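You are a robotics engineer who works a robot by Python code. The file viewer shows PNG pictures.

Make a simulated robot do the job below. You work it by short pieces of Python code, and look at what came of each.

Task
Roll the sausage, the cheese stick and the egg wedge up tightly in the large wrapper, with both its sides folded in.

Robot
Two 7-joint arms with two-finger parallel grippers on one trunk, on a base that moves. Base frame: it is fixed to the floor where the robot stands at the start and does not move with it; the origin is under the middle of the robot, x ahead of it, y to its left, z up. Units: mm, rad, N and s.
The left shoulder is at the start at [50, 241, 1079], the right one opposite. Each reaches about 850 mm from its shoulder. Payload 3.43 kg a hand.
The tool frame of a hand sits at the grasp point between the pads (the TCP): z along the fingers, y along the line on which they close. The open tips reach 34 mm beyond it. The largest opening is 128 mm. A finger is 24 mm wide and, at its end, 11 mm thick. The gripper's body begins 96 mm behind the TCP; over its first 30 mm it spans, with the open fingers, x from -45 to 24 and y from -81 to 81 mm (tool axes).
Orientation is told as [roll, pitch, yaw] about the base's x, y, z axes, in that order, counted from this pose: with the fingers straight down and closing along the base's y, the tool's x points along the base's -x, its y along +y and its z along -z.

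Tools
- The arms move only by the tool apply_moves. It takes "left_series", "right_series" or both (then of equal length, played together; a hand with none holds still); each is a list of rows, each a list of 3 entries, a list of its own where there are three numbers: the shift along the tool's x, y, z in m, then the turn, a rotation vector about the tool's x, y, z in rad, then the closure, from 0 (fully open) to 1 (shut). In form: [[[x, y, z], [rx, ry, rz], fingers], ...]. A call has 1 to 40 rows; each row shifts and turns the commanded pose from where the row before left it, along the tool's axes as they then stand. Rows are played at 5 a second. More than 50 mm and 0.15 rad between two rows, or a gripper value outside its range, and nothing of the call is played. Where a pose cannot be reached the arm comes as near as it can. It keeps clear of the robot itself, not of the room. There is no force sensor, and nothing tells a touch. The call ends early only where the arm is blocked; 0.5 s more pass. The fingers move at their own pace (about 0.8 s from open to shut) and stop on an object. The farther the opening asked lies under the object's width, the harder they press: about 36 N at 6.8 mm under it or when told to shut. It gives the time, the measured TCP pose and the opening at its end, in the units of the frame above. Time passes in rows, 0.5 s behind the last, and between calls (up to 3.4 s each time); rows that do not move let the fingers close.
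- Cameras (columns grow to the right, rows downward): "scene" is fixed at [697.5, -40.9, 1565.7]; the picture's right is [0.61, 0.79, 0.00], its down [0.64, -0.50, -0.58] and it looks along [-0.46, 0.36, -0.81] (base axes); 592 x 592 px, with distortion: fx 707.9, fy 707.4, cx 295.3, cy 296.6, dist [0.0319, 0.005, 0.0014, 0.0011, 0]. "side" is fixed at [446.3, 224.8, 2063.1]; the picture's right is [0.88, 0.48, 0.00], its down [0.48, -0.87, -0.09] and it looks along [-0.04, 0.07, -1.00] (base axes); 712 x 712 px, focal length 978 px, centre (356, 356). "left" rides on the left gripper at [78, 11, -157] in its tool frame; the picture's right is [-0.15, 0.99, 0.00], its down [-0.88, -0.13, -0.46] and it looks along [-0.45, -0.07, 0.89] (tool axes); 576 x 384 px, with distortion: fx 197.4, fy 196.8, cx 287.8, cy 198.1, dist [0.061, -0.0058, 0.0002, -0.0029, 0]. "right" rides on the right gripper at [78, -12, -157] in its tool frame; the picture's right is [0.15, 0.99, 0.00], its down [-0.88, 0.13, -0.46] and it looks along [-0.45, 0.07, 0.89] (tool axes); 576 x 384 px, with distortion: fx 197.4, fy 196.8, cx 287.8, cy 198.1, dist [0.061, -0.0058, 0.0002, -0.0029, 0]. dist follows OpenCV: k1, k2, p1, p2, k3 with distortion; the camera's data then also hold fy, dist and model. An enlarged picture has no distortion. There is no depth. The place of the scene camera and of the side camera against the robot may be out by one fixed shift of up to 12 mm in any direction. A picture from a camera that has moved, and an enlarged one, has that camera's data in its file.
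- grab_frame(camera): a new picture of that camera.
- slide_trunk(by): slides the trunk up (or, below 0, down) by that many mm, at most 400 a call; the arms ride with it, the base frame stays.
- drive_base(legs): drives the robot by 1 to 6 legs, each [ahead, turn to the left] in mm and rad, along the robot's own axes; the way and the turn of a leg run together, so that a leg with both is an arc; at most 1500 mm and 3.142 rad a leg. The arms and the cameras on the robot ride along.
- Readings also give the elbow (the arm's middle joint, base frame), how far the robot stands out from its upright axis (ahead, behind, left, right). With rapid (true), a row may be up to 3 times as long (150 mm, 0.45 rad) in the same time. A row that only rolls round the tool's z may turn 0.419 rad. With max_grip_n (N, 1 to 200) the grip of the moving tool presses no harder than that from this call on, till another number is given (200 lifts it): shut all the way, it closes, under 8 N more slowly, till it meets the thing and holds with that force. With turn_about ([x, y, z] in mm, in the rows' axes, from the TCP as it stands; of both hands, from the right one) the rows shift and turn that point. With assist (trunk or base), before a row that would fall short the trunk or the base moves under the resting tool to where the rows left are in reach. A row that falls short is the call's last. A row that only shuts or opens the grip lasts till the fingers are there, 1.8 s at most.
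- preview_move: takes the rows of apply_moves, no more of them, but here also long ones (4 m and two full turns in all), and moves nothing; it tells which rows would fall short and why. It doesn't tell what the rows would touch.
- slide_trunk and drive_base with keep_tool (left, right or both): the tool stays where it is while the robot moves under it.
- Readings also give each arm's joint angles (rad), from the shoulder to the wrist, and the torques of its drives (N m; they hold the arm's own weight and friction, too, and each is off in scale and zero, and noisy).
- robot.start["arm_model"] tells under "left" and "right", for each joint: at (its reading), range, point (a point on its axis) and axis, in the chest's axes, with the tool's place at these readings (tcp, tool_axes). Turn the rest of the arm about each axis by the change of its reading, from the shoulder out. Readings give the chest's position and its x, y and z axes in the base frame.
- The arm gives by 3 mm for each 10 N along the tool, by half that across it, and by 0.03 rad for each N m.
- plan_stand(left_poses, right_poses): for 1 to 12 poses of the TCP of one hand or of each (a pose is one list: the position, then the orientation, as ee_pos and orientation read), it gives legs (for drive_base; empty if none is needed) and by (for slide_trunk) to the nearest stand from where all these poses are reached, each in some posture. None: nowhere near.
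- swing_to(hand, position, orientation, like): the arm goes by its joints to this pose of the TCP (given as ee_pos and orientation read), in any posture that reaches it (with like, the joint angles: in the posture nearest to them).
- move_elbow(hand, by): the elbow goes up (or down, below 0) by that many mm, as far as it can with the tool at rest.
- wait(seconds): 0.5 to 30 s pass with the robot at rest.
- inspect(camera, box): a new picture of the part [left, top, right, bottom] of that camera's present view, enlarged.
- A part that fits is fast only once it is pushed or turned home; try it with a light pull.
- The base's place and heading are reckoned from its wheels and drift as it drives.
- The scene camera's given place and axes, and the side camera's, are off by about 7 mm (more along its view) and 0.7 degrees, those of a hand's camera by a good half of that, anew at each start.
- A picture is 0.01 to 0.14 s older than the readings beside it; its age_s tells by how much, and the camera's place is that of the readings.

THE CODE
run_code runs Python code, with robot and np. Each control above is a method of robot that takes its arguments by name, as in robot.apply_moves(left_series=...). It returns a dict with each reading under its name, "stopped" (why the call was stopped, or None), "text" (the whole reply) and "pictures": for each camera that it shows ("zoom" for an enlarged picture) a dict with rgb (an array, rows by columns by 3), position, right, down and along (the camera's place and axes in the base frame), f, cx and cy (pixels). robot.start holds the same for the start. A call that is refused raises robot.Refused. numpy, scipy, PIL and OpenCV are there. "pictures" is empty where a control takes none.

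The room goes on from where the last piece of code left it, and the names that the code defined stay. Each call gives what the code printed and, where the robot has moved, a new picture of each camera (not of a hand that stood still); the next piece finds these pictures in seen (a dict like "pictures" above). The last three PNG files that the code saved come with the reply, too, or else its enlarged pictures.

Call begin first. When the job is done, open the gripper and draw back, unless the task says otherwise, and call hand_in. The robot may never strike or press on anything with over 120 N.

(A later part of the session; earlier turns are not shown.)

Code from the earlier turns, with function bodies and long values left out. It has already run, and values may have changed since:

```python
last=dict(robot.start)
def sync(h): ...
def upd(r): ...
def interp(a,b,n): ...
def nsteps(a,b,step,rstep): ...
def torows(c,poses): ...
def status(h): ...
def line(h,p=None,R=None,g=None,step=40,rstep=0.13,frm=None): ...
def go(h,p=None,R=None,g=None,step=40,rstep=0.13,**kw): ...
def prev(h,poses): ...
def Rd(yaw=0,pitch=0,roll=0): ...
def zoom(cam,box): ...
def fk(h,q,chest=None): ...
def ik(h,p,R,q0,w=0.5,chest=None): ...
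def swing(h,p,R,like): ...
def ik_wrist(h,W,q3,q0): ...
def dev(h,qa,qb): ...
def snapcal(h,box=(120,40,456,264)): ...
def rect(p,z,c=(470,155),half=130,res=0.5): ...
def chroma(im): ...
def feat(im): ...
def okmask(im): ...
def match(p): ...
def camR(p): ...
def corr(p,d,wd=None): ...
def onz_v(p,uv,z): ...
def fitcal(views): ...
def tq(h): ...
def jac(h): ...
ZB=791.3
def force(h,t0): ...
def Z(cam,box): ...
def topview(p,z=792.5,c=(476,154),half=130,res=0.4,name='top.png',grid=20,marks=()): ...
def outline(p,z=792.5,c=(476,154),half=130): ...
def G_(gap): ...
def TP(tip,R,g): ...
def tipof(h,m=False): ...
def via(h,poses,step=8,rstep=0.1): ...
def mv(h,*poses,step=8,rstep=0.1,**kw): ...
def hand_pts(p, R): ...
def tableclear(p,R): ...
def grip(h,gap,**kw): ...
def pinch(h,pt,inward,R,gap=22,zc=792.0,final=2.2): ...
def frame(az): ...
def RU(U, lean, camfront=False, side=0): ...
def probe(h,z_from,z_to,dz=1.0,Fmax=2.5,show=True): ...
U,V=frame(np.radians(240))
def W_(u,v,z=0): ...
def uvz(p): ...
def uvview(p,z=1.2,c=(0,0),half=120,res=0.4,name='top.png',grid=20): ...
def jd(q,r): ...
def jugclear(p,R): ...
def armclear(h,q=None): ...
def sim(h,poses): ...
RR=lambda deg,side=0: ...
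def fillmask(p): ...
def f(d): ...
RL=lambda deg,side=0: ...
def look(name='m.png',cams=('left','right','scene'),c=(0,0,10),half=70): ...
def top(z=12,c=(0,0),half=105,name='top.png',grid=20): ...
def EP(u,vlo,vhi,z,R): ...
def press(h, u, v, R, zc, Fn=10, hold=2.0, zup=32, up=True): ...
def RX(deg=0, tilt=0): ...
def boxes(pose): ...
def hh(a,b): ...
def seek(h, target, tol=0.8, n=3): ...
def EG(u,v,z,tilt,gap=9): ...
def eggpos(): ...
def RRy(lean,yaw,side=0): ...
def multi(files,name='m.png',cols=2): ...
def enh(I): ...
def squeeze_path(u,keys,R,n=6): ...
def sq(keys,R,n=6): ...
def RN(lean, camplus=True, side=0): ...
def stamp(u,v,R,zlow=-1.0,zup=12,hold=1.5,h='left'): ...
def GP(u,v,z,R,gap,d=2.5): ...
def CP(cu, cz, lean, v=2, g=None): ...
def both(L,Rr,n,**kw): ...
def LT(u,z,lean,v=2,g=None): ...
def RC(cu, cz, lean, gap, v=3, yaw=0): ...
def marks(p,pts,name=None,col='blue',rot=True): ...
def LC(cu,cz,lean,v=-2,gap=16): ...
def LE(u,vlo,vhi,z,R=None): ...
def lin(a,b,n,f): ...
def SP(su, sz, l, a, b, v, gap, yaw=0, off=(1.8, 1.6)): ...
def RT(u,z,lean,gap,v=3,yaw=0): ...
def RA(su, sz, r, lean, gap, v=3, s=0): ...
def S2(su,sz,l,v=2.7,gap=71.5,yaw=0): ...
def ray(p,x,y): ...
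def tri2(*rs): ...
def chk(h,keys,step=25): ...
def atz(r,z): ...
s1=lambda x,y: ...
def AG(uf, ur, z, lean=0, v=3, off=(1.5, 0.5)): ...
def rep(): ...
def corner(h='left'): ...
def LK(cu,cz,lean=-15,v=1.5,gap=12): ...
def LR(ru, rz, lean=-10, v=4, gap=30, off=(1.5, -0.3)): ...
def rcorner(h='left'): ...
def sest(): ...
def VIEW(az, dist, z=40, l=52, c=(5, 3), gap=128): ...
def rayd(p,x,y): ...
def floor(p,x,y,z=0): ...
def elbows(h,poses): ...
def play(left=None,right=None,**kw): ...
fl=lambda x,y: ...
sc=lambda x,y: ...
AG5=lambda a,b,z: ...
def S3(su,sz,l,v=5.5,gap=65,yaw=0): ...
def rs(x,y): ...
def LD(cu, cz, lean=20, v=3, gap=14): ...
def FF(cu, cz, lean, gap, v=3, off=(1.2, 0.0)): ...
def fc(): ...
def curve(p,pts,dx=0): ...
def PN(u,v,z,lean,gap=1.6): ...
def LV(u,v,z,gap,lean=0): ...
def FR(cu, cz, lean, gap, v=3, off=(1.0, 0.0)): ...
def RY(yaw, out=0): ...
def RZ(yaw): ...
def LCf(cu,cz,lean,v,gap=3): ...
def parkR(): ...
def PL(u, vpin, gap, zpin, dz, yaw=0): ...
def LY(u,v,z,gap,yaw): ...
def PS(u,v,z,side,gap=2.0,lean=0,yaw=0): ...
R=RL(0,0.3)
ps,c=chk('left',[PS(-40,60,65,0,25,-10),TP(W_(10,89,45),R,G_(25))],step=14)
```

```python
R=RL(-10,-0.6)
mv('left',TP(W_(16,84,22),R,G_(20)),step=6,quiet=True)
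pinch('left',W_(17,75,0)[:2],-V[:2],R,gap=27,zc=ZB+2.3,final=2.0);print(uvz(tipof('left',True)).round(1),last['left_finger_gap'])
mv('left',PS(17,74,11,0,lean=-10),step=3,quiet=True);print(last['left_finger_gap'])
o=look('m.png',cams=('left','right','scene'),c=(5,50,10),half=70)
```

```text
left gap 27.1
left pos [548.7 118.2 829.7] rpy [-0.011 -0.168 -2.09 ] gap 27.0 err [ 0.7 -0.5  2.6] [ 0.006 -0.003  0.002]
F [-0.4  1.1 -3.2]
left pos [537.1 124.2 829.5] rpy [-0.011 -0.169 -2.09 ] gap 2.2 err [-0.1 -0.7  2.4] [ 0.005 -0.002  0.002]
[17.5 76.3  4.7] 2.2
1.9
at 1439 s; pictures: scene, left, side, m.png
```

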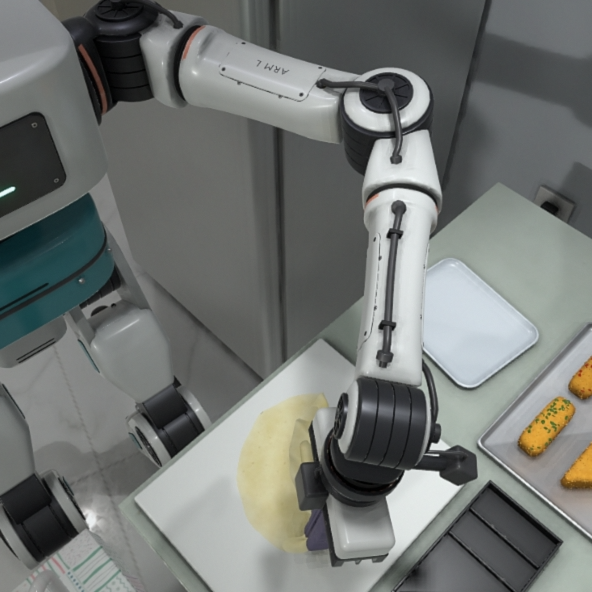

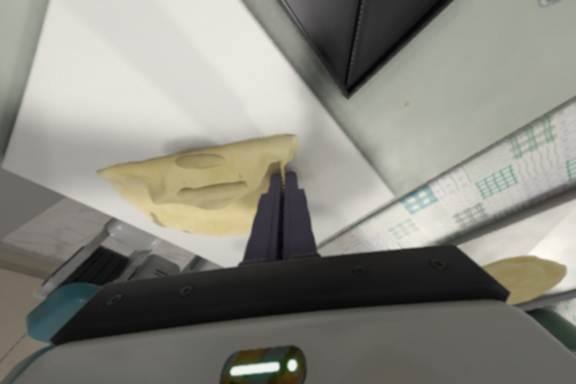

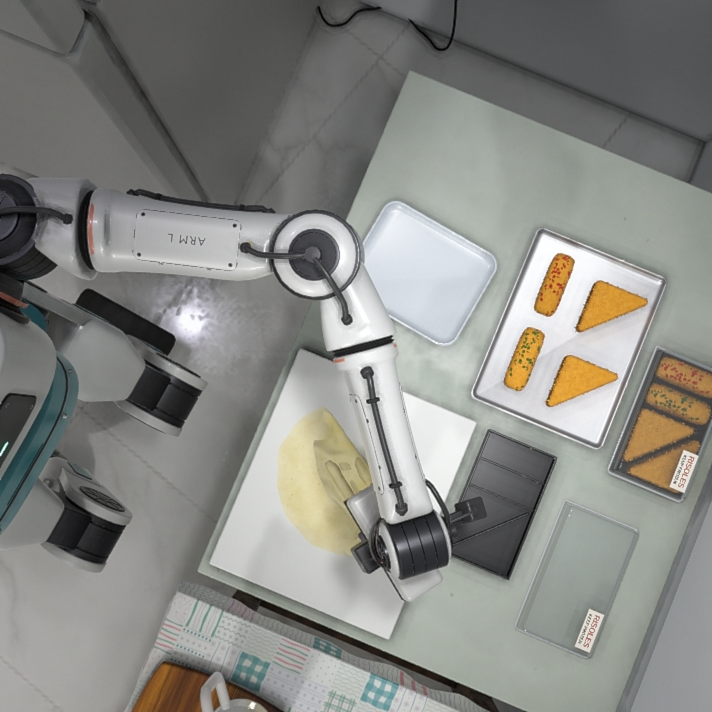

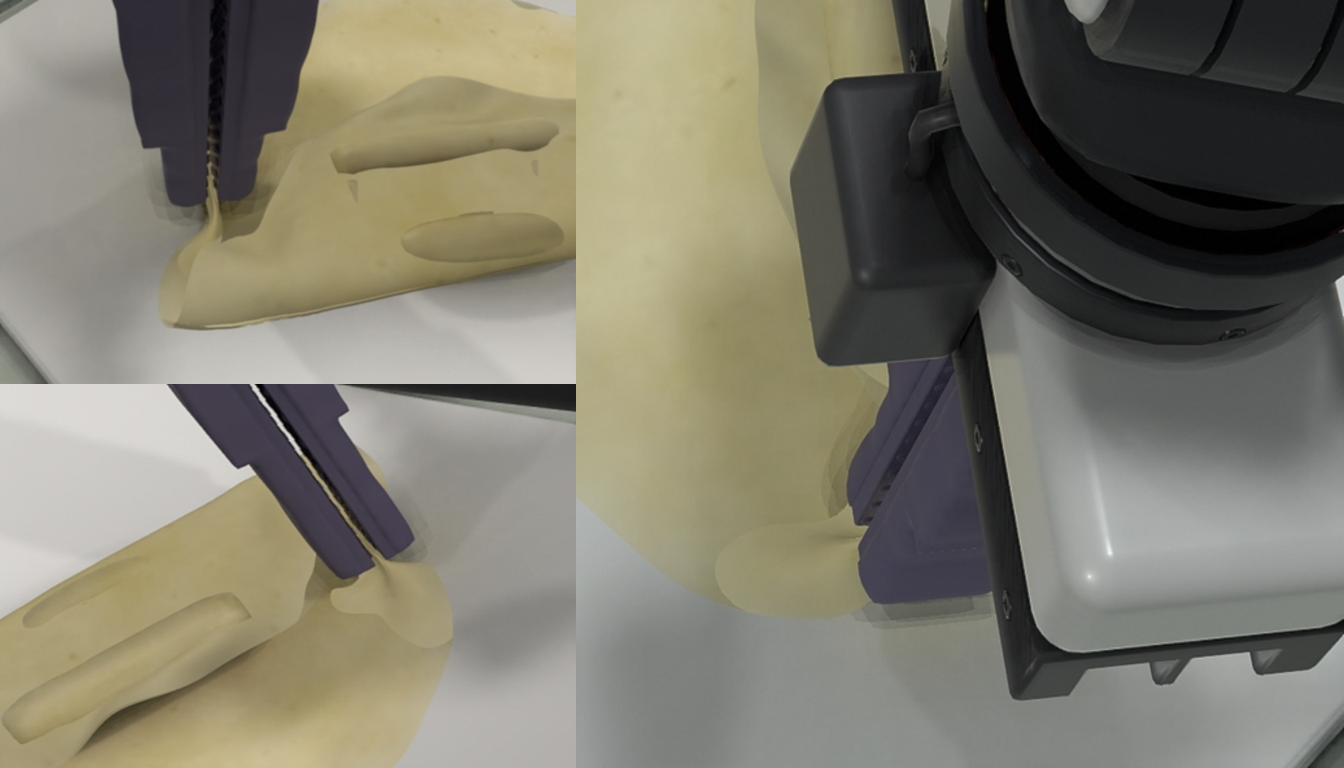

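```python
mv('left',PS(17,70,20,0,lean=-10),PS(17,60,33,0,lean=-10),PS(18,46,41,6,lean=-8),PS(19,33,41,16,lean=-6),step=4,quiet=True)
print(uvz(tipof('left',True)).round(1),last['left_finger_gap'])
o=look('m.png',cams=('left','right','scene'),c=(5,35,15),half=80)
```

```text
[17.9 33.5 41.3] 1.9
at 1443 s; pictures: scene, left, side, m.png
```

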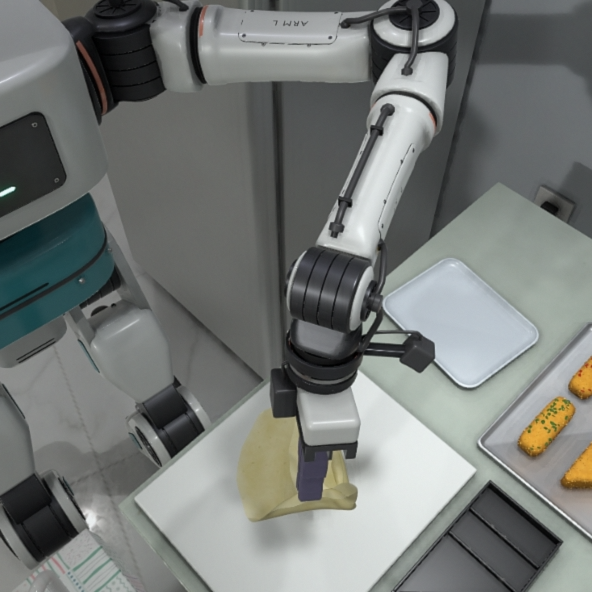

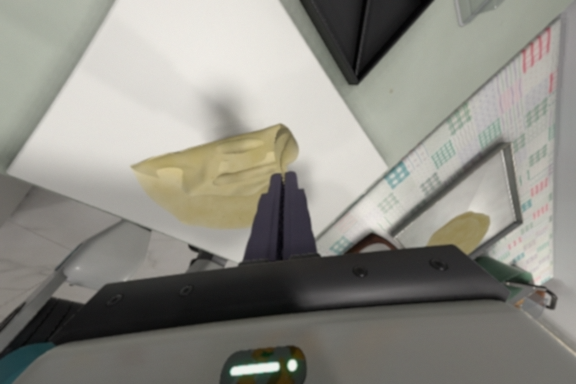

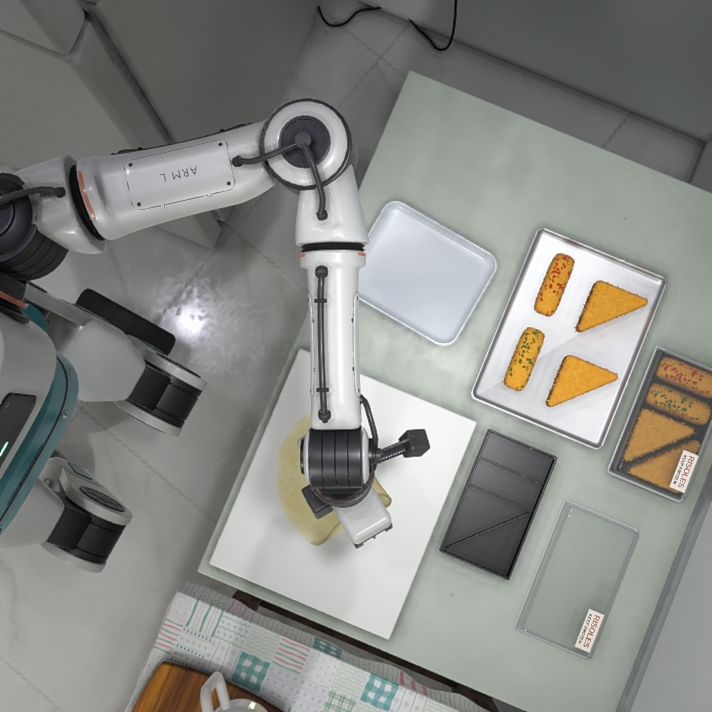

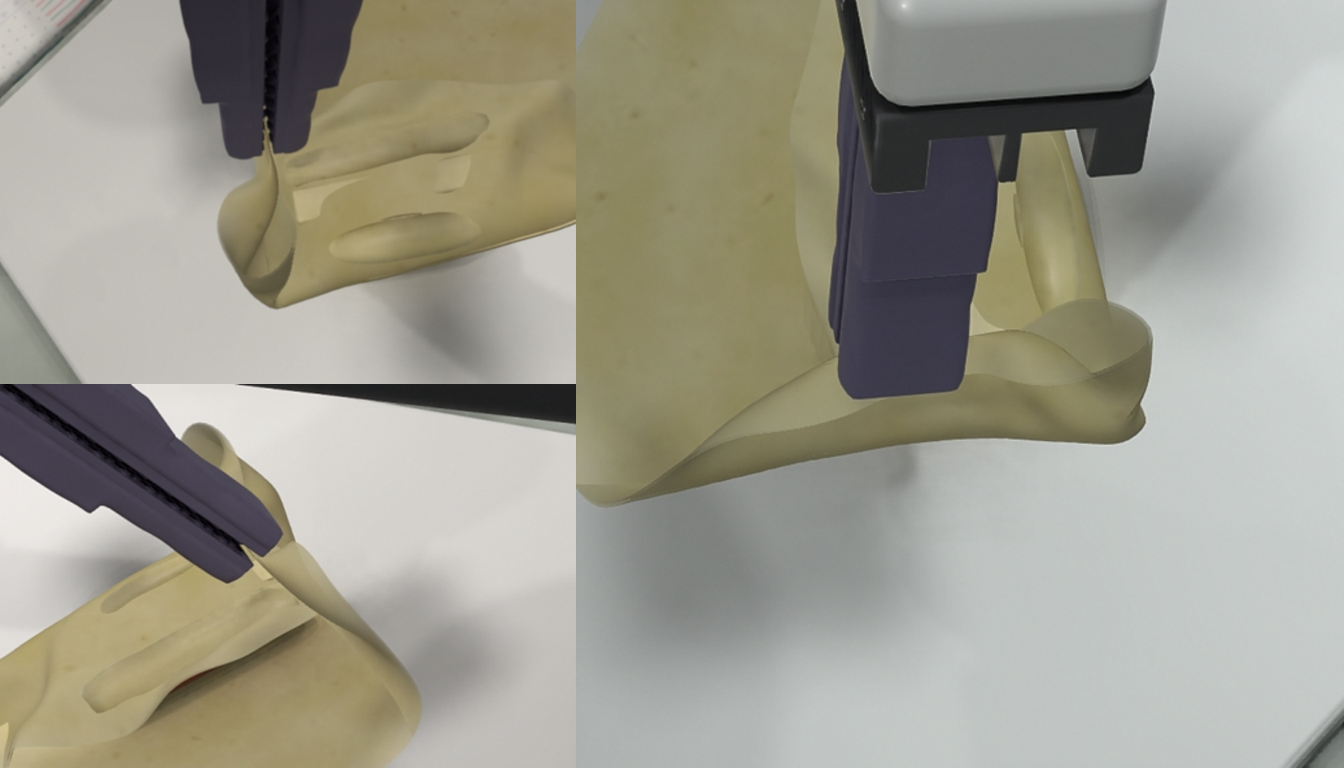

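```python
ps,c=chk('left',[PS(20,22,36,28,lean=-4),PS(21,14,30,38,lean=0)],step=3);print(c,elbows('left',ps)[:,0].min().round(0))
play(left=ps,quiet=True)
print(uvz(tipof('left',True)).round(1),last['left_finger_gap'])
t=top(z=15,c=(10,0),half=115,name='top.png')
o=look('m.png',cams=('left','right','scene'),c=(5,20,15),half=80)
```

```text
(272, 341, 190, 78) 218.0
[18.8 14.3 30.7] 1.9
at 1446 s; pictures: scene, left, side, top.png, m.png
```

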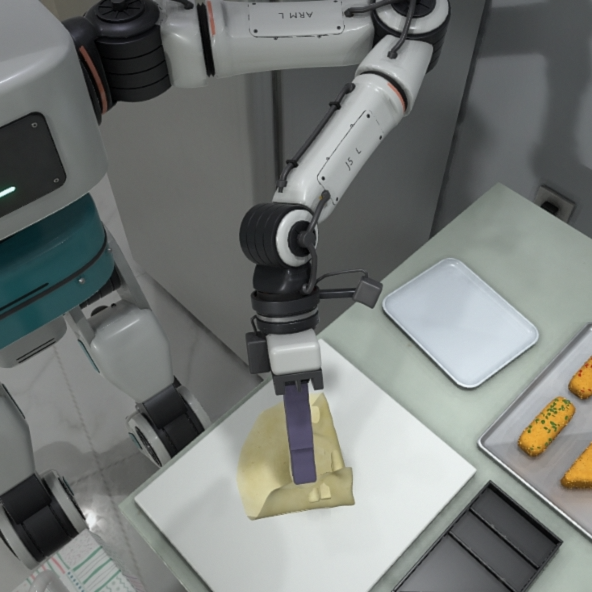

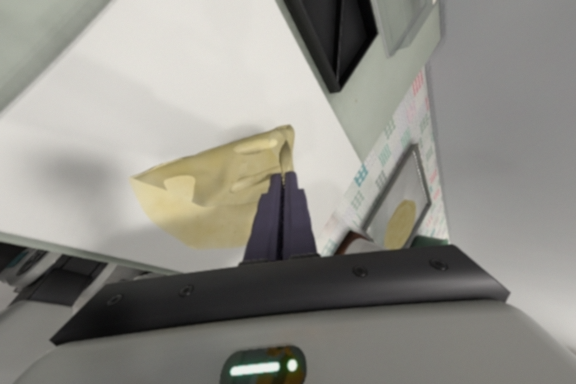

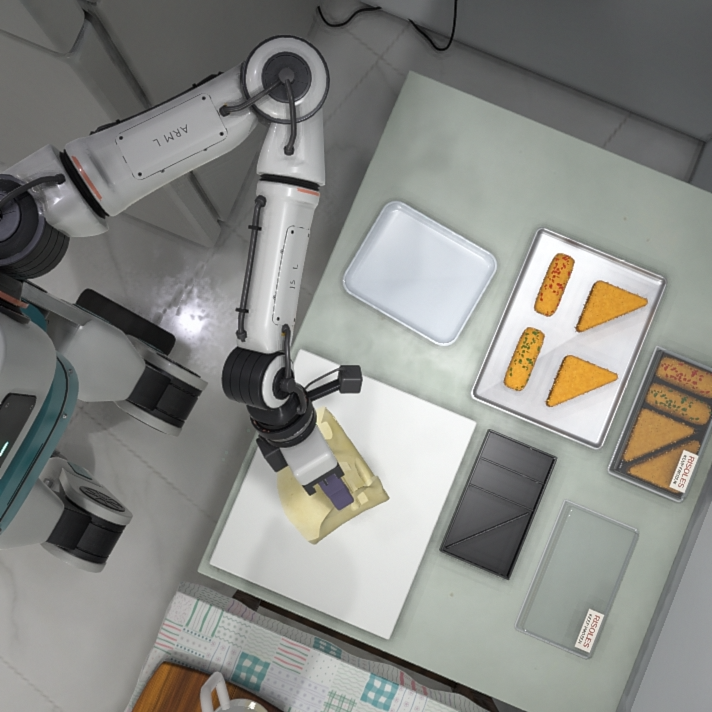

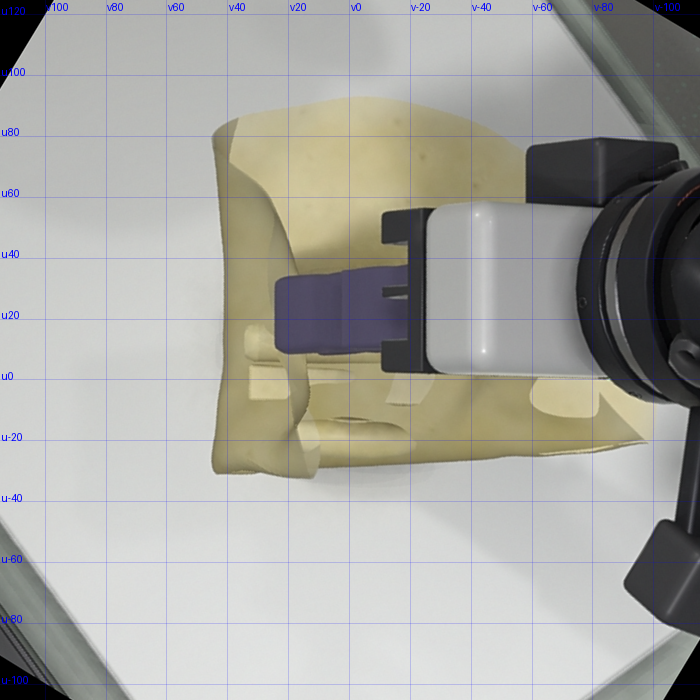

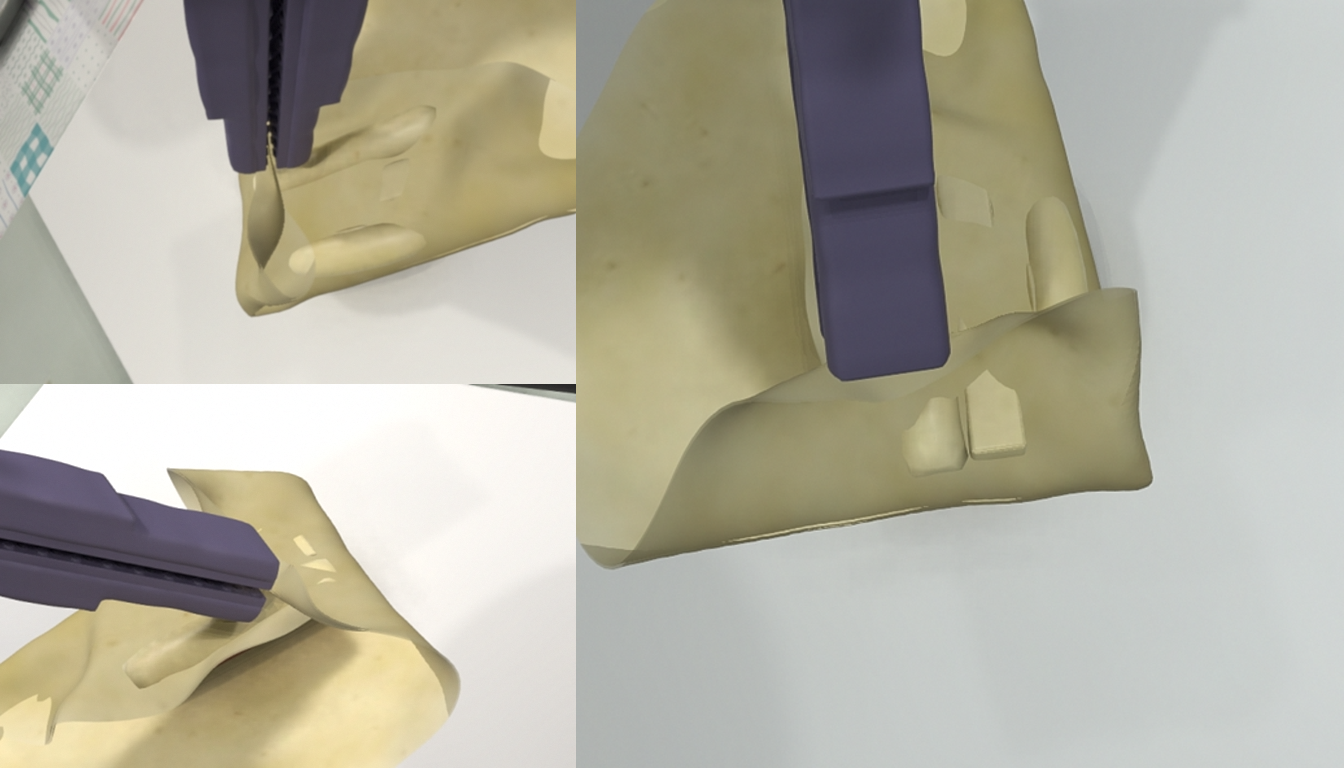

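```python
mv('left',PS(22,10,27.5,42),step=2,quiet=True)
play(left=[PS(22,10+0.37*(g-2),27.5+0.33*(g-2),42,g) for g in(5,8,11,11)],quiet=True)
mv('left',PS(22,0,33,42,11),PS(22,-12,42,40,11),step=3,quiet=True)
ps,c=chk('left',[PS(5,-30,70,20,25),PS(-90,-30,75,0,25,-25)],step=14);print(c,elbows('left',ps)[:,0].min().round(0));play(left=ps,quiet=True)
t=top(z=15,c=(10,0),half=115,name='top.png')
o=look('m.png',cams=('left','right','scene'),c=(5,10,15),half=80)
```

```text
(315, 350, 224, 104) 196.0
at 1454 s; pictures: scene, left, side, top.png, m.png
```

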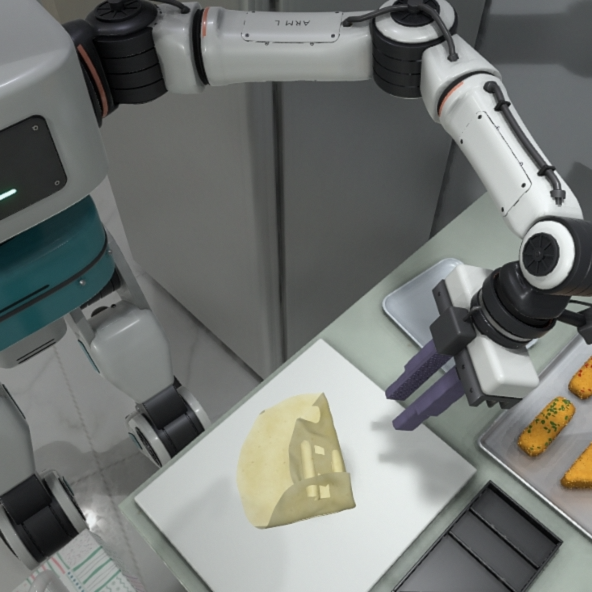

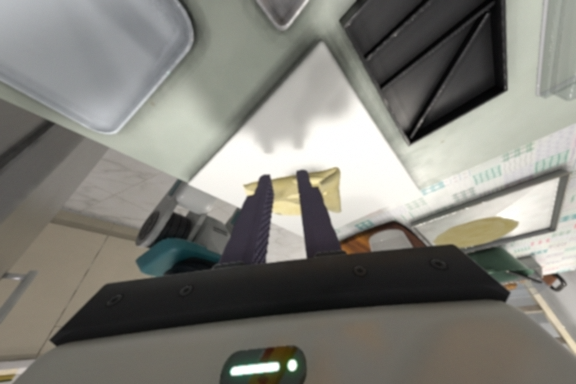

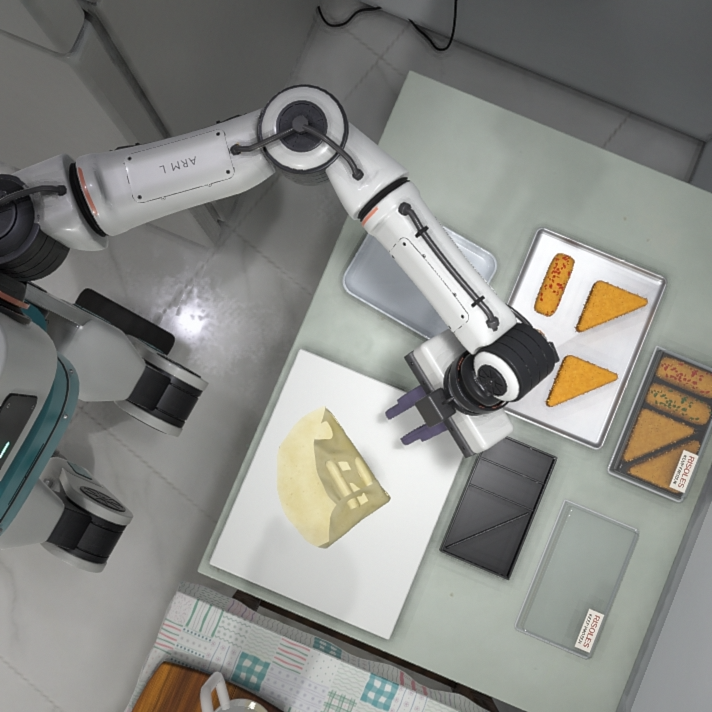

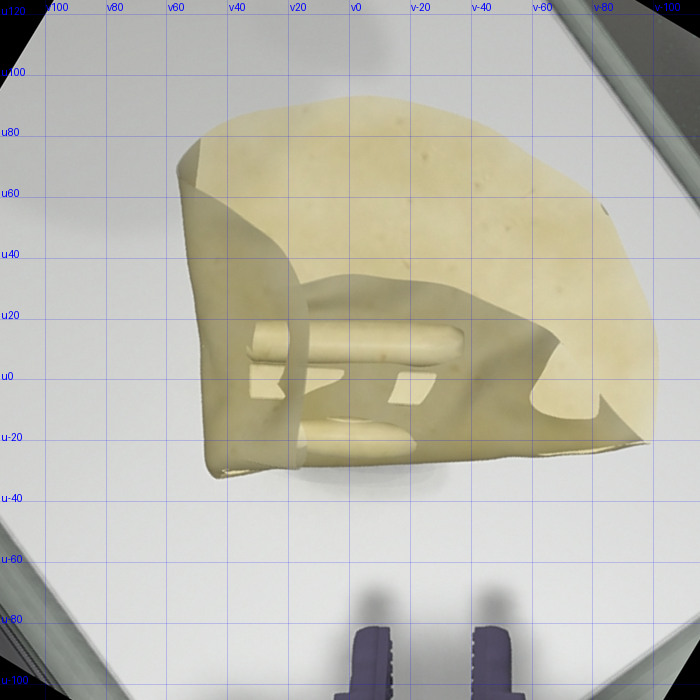

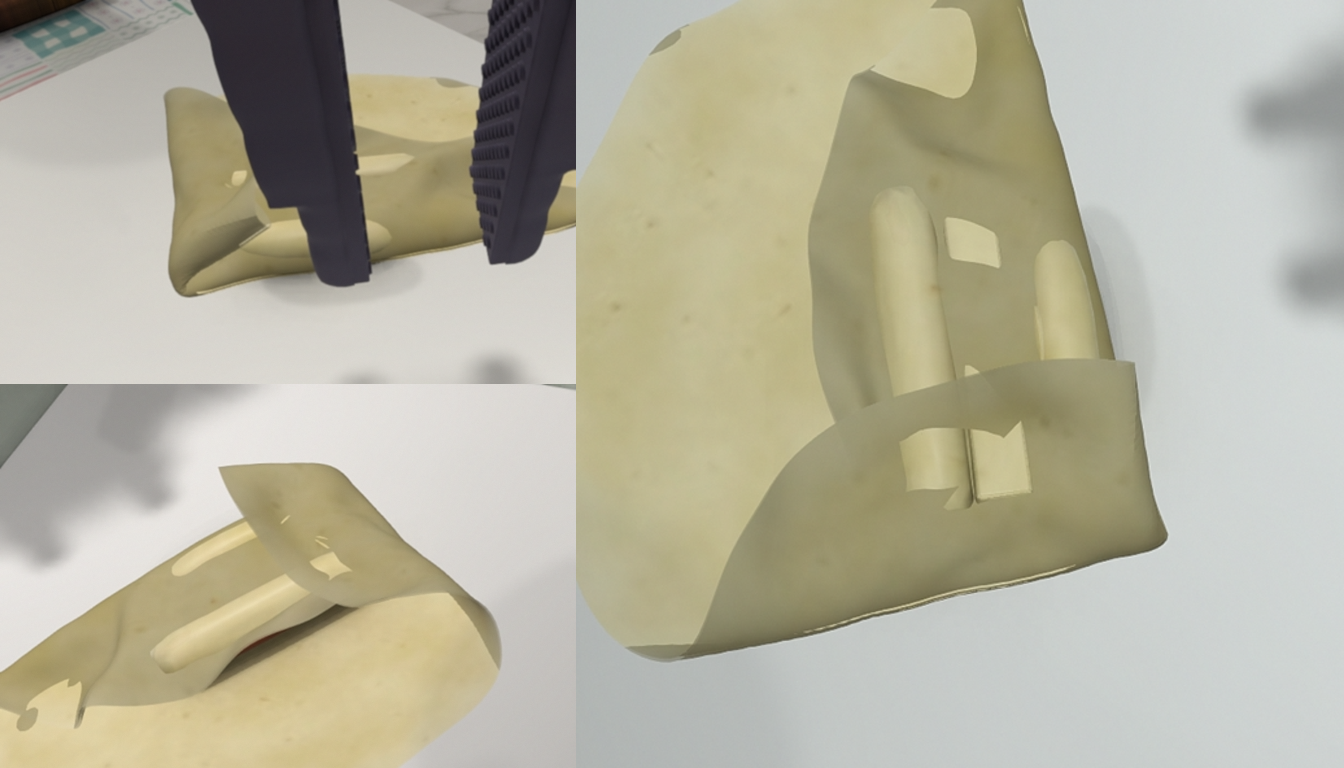

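```python
R=RL(0)
ps,c=chk('left',[PS(-20,30,75,0,0,-10),PS(47,62,45,0,0),PS(47,60,24,0,0)],step=14);print(c);play(left=ps,quiet=True)
mv('left',PS(47,57,14,0,0),PS(47,52,11,0,0),PS(47,31,9,0,0),step=2.5,quiet=True)
o=look('m.png',cams=('left','right','scene'),c=(25,25,12),half=75)
```

```text
(185, 291, 112, 149)
at 1462 s; pictures: scene, left, side, m.png
```

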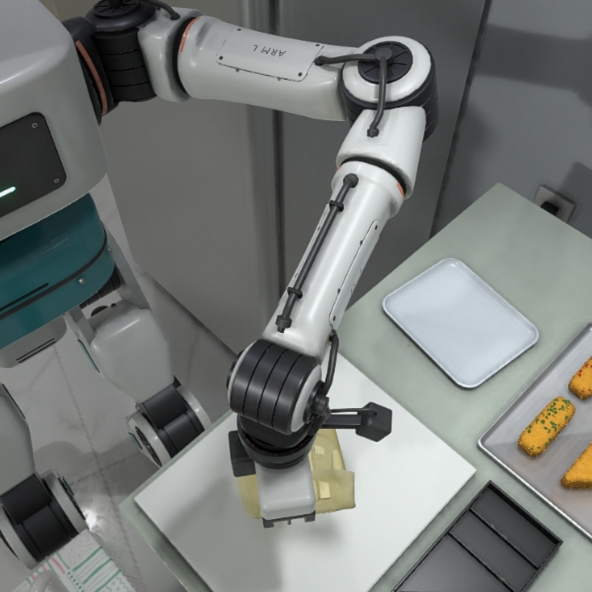

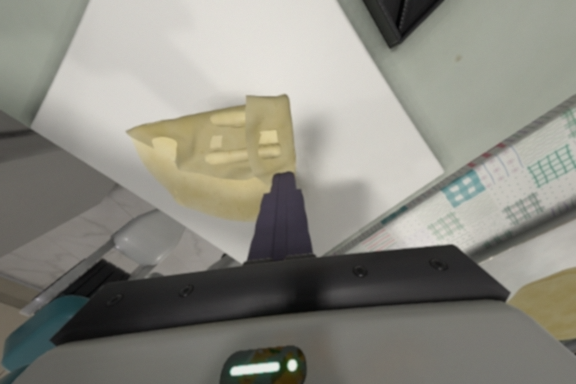

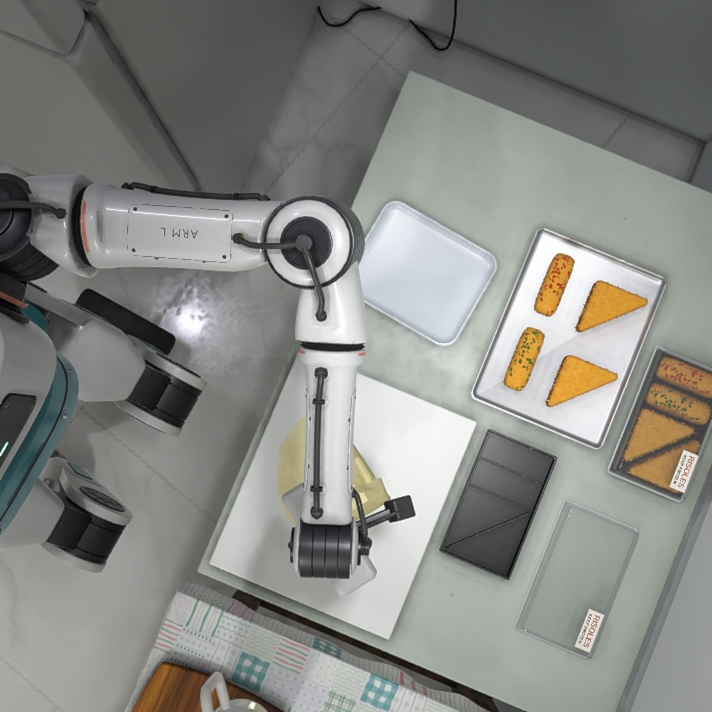

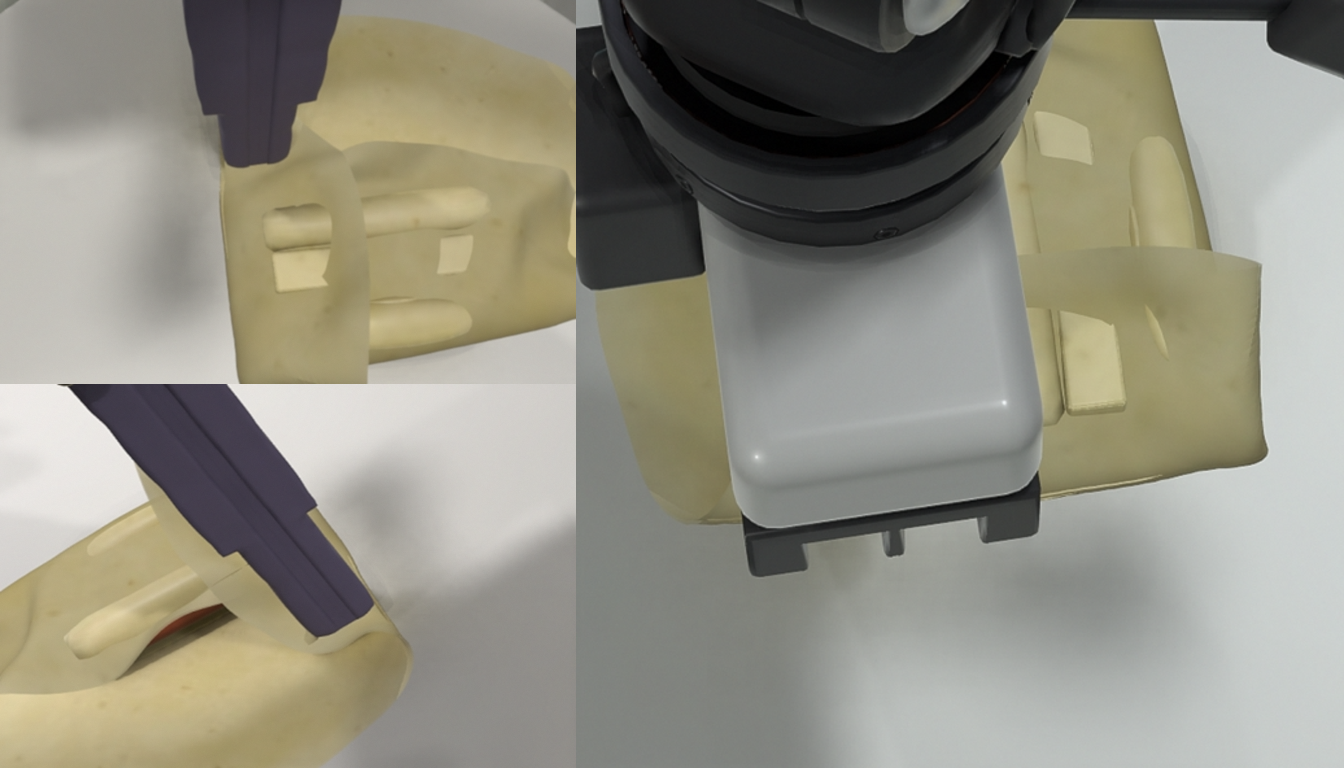

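```python
def Lp(o,x,y,z):
    L=o['left'];fl=np.array(L['down'])[2]>0.25
    return atz(ray(L,575-x,383-y) if fl else ray(L,x,y),z)
print(Lp(o,220,185,5),Lp(o,226,260,5),Lp(o,238,375,5),'rim',Lp(o,368,250,23),'saus end',Lp(o,263,228,12),Lp(o,488,203,12))
mv('left',PS(47,27,8,0,0),PS(47,25,5,0,0),step=2,quiet=True)
o=look('m.png',cams=('left','right','scene'),c=(25,25,12),half=75)
print(Lp(o,220,185,5))
```

```text
[32.9 46.2  5. ] [ 8.1 47.4  5. ] [-24.9  48.    5. ] rim [ 1.7  6.  23. ] saus end [14.9 34.5 12. ] [ 12.6 -37.5  12. ]
[33.  46.9  5. ]
at 1463 s; pictures: scene, left, side, m.png
```

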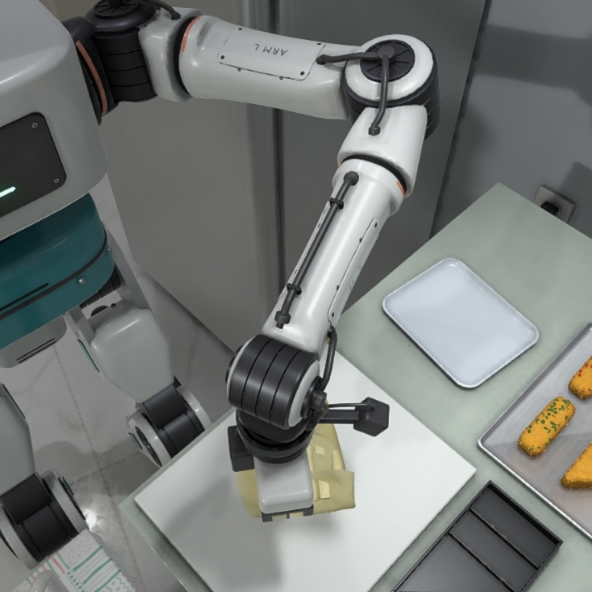

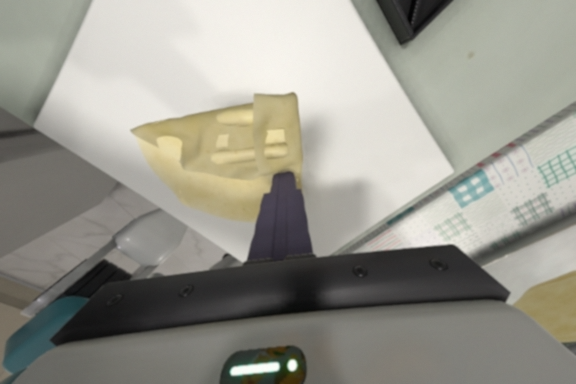

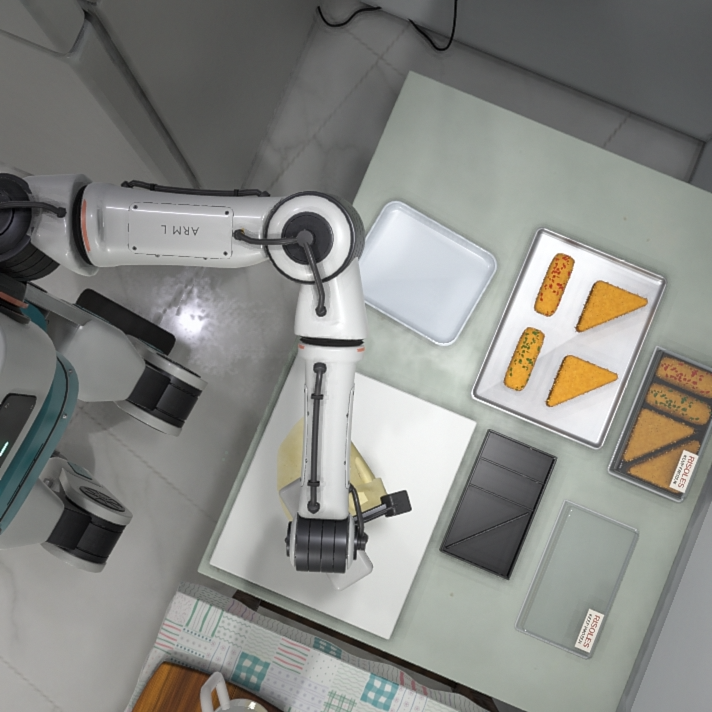

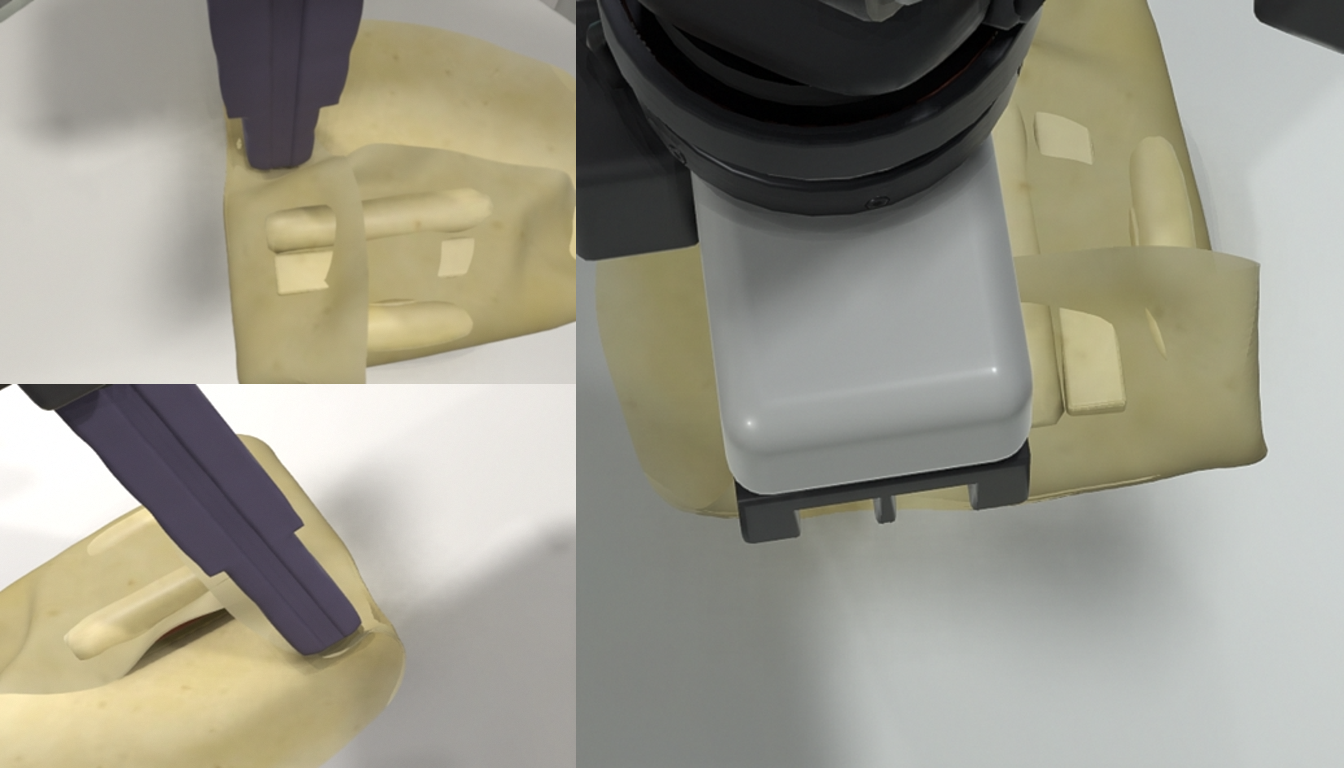

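```python
t0=tq('left')
mv('left',PS(47,25,-1,0,0),step=2,quiet=True);print(uvz(tipof('left',True)).round(1),force('left',t0).round(1));upd(robot.wait(seconds=1.0))
# open the fingers' span outward: step toward the fold with a low hop
stamp(47,35,RL(0),zlow=-2,zup=6.5,hold=1.5)
o=look('m0.png',cams=('left','right'),c=(35,25,8),half=65)
stamp(68,35,RL(0),zlow=-2,zup=9,hold=1.5)
mv('left',PS(68,35,30,0,0),step=4,quiet=True)
ps,c=chk('left',[PS(5,0,75,0,25,-10),PS(-90,-30,75,0,25,-25)],step=14);print(c);play(left=ps,quiet=True)
t=top(z=12,c=(10,0),half=115,name='top.png')
o=look('m.png',cams=('left','right','scene'),c=(15,10,12),half=80)
```

```text
[45.9 26.2  3.4] [ 2.  -3.1 -6.2]
[46.9 36.2  2. ] [ 1.8 -1.9 -7.7]
[67.4 36.6  4.1] [ 0.8 -0.9 -5.1]
(198, 289, 121, 161)
at 1479 s; pictures: scene, left, side, m0.png, top.png, m.png
```

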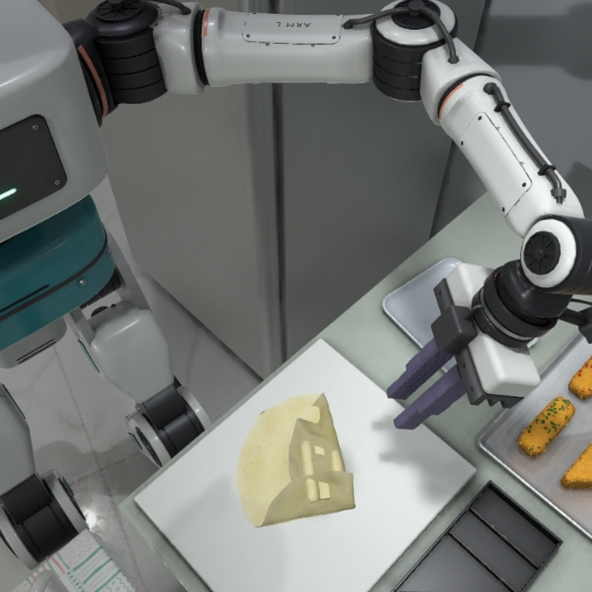

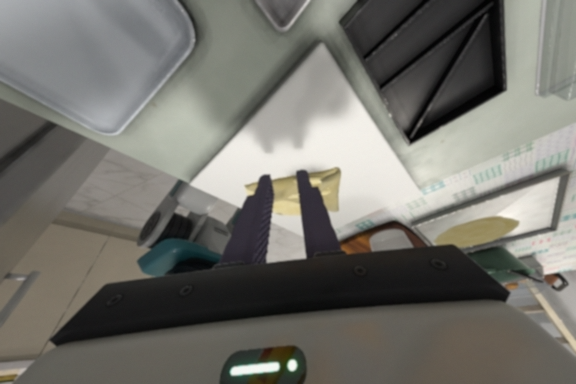

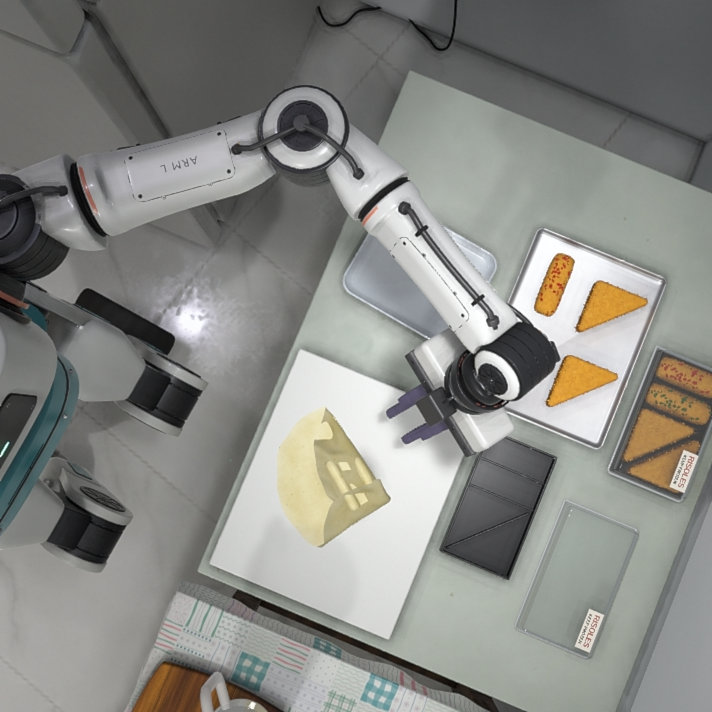

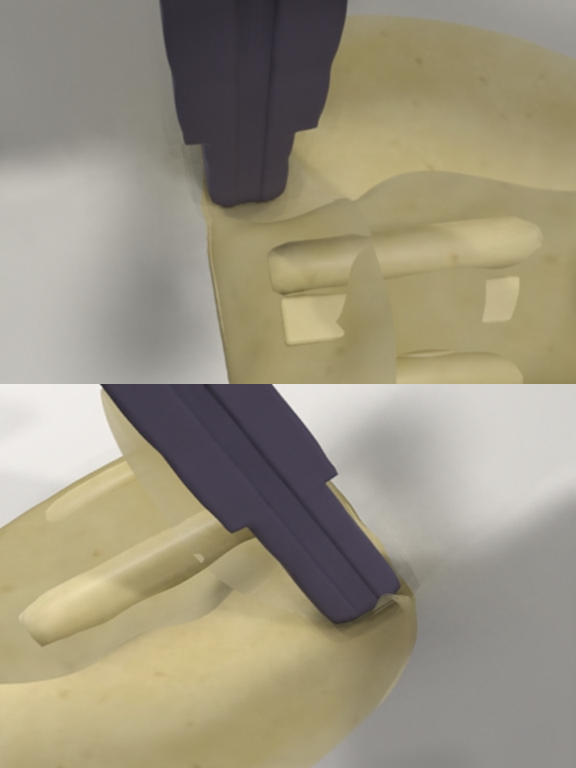

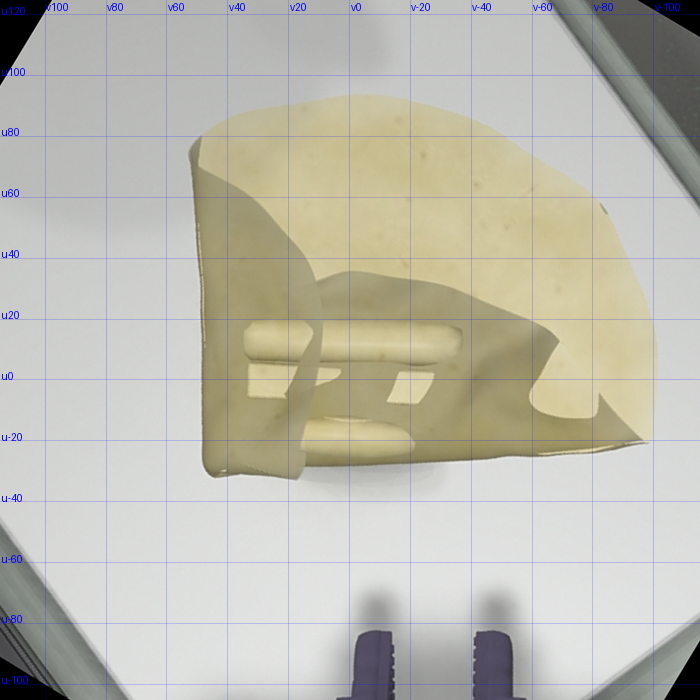

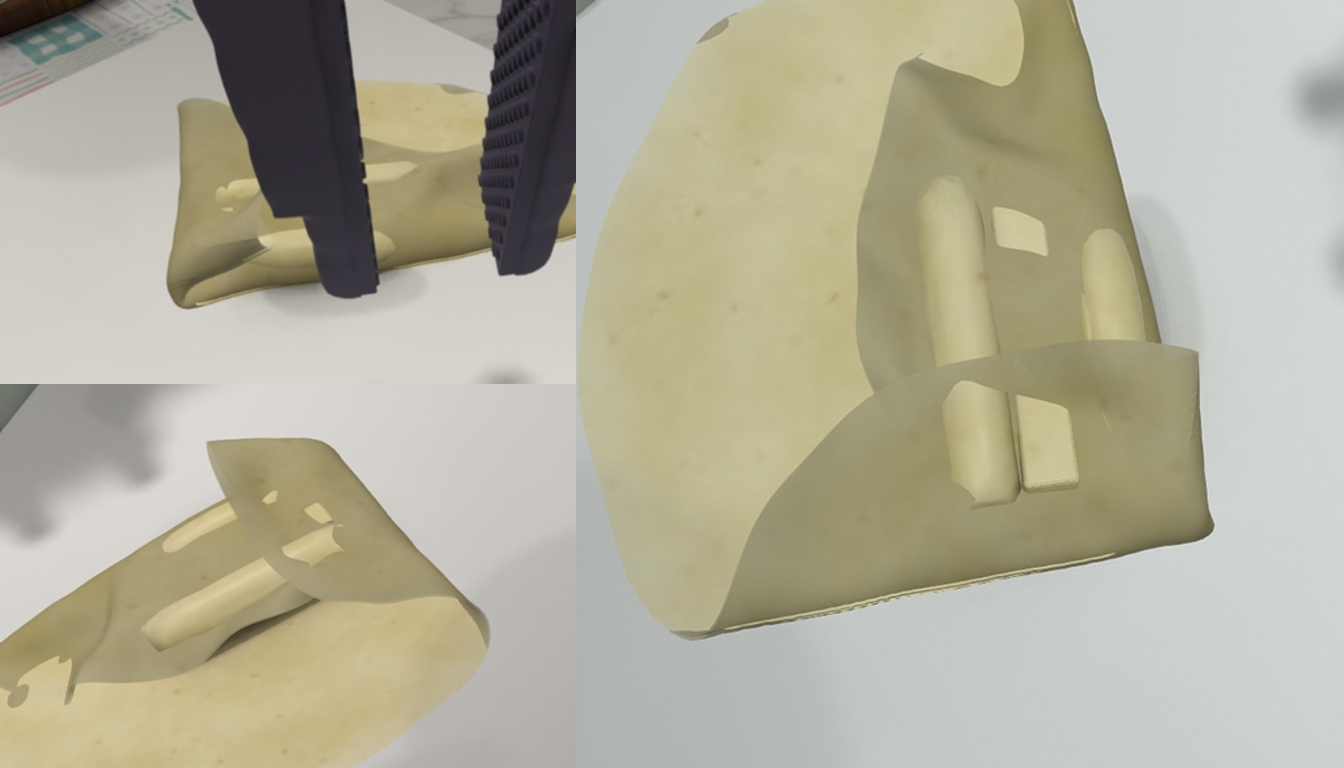

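```python
R=RL(10,0.6)
ps,c=chk('left',[PS(-10,-70,60,0,27,0),TP(W_(21,-90,35),R,G_(27))],step=14);print(c,elbows('left',ps)[:,0].min().round(0));play(left=ps,quiet=True)
pinch('left',W_(21,-77,0)[:2],V[:2],R,gap=27,zc=ZB+2.1,final=2.0);print(uvz(tipof('left',True)).round(1),last['left_finger_gap'])
mv('left',PS(21,-76,11,0,lean=10),step=3,quiet=True);print(last['left_finger_gap'])
o=look('m.png',cams=('left','right','scene'),c=(5,-60,10),half=70)
```

```text
(245, 290, 188, 149) 249.0
left gap 26.5
left pos [385.6 195.4 828.4] rpy [ 0.015  0.176 -2.087] gap 26.5 err [1.1 0.5 1.5] [-0.001 -0.004  0.005]
F [-0.5  1.8  0.2]
left pos [396.6 187.9 830.5] rpy [ 0.011  0.179 -2.087] gap 0.1 err [ 1.3 -0.7  3.6] [ 0.004 -0.003  0.005]
[ 20.8 -76.6   5.7] 0.1
0.1
at 1487 s; pictures: scene, left, side, m.png
```

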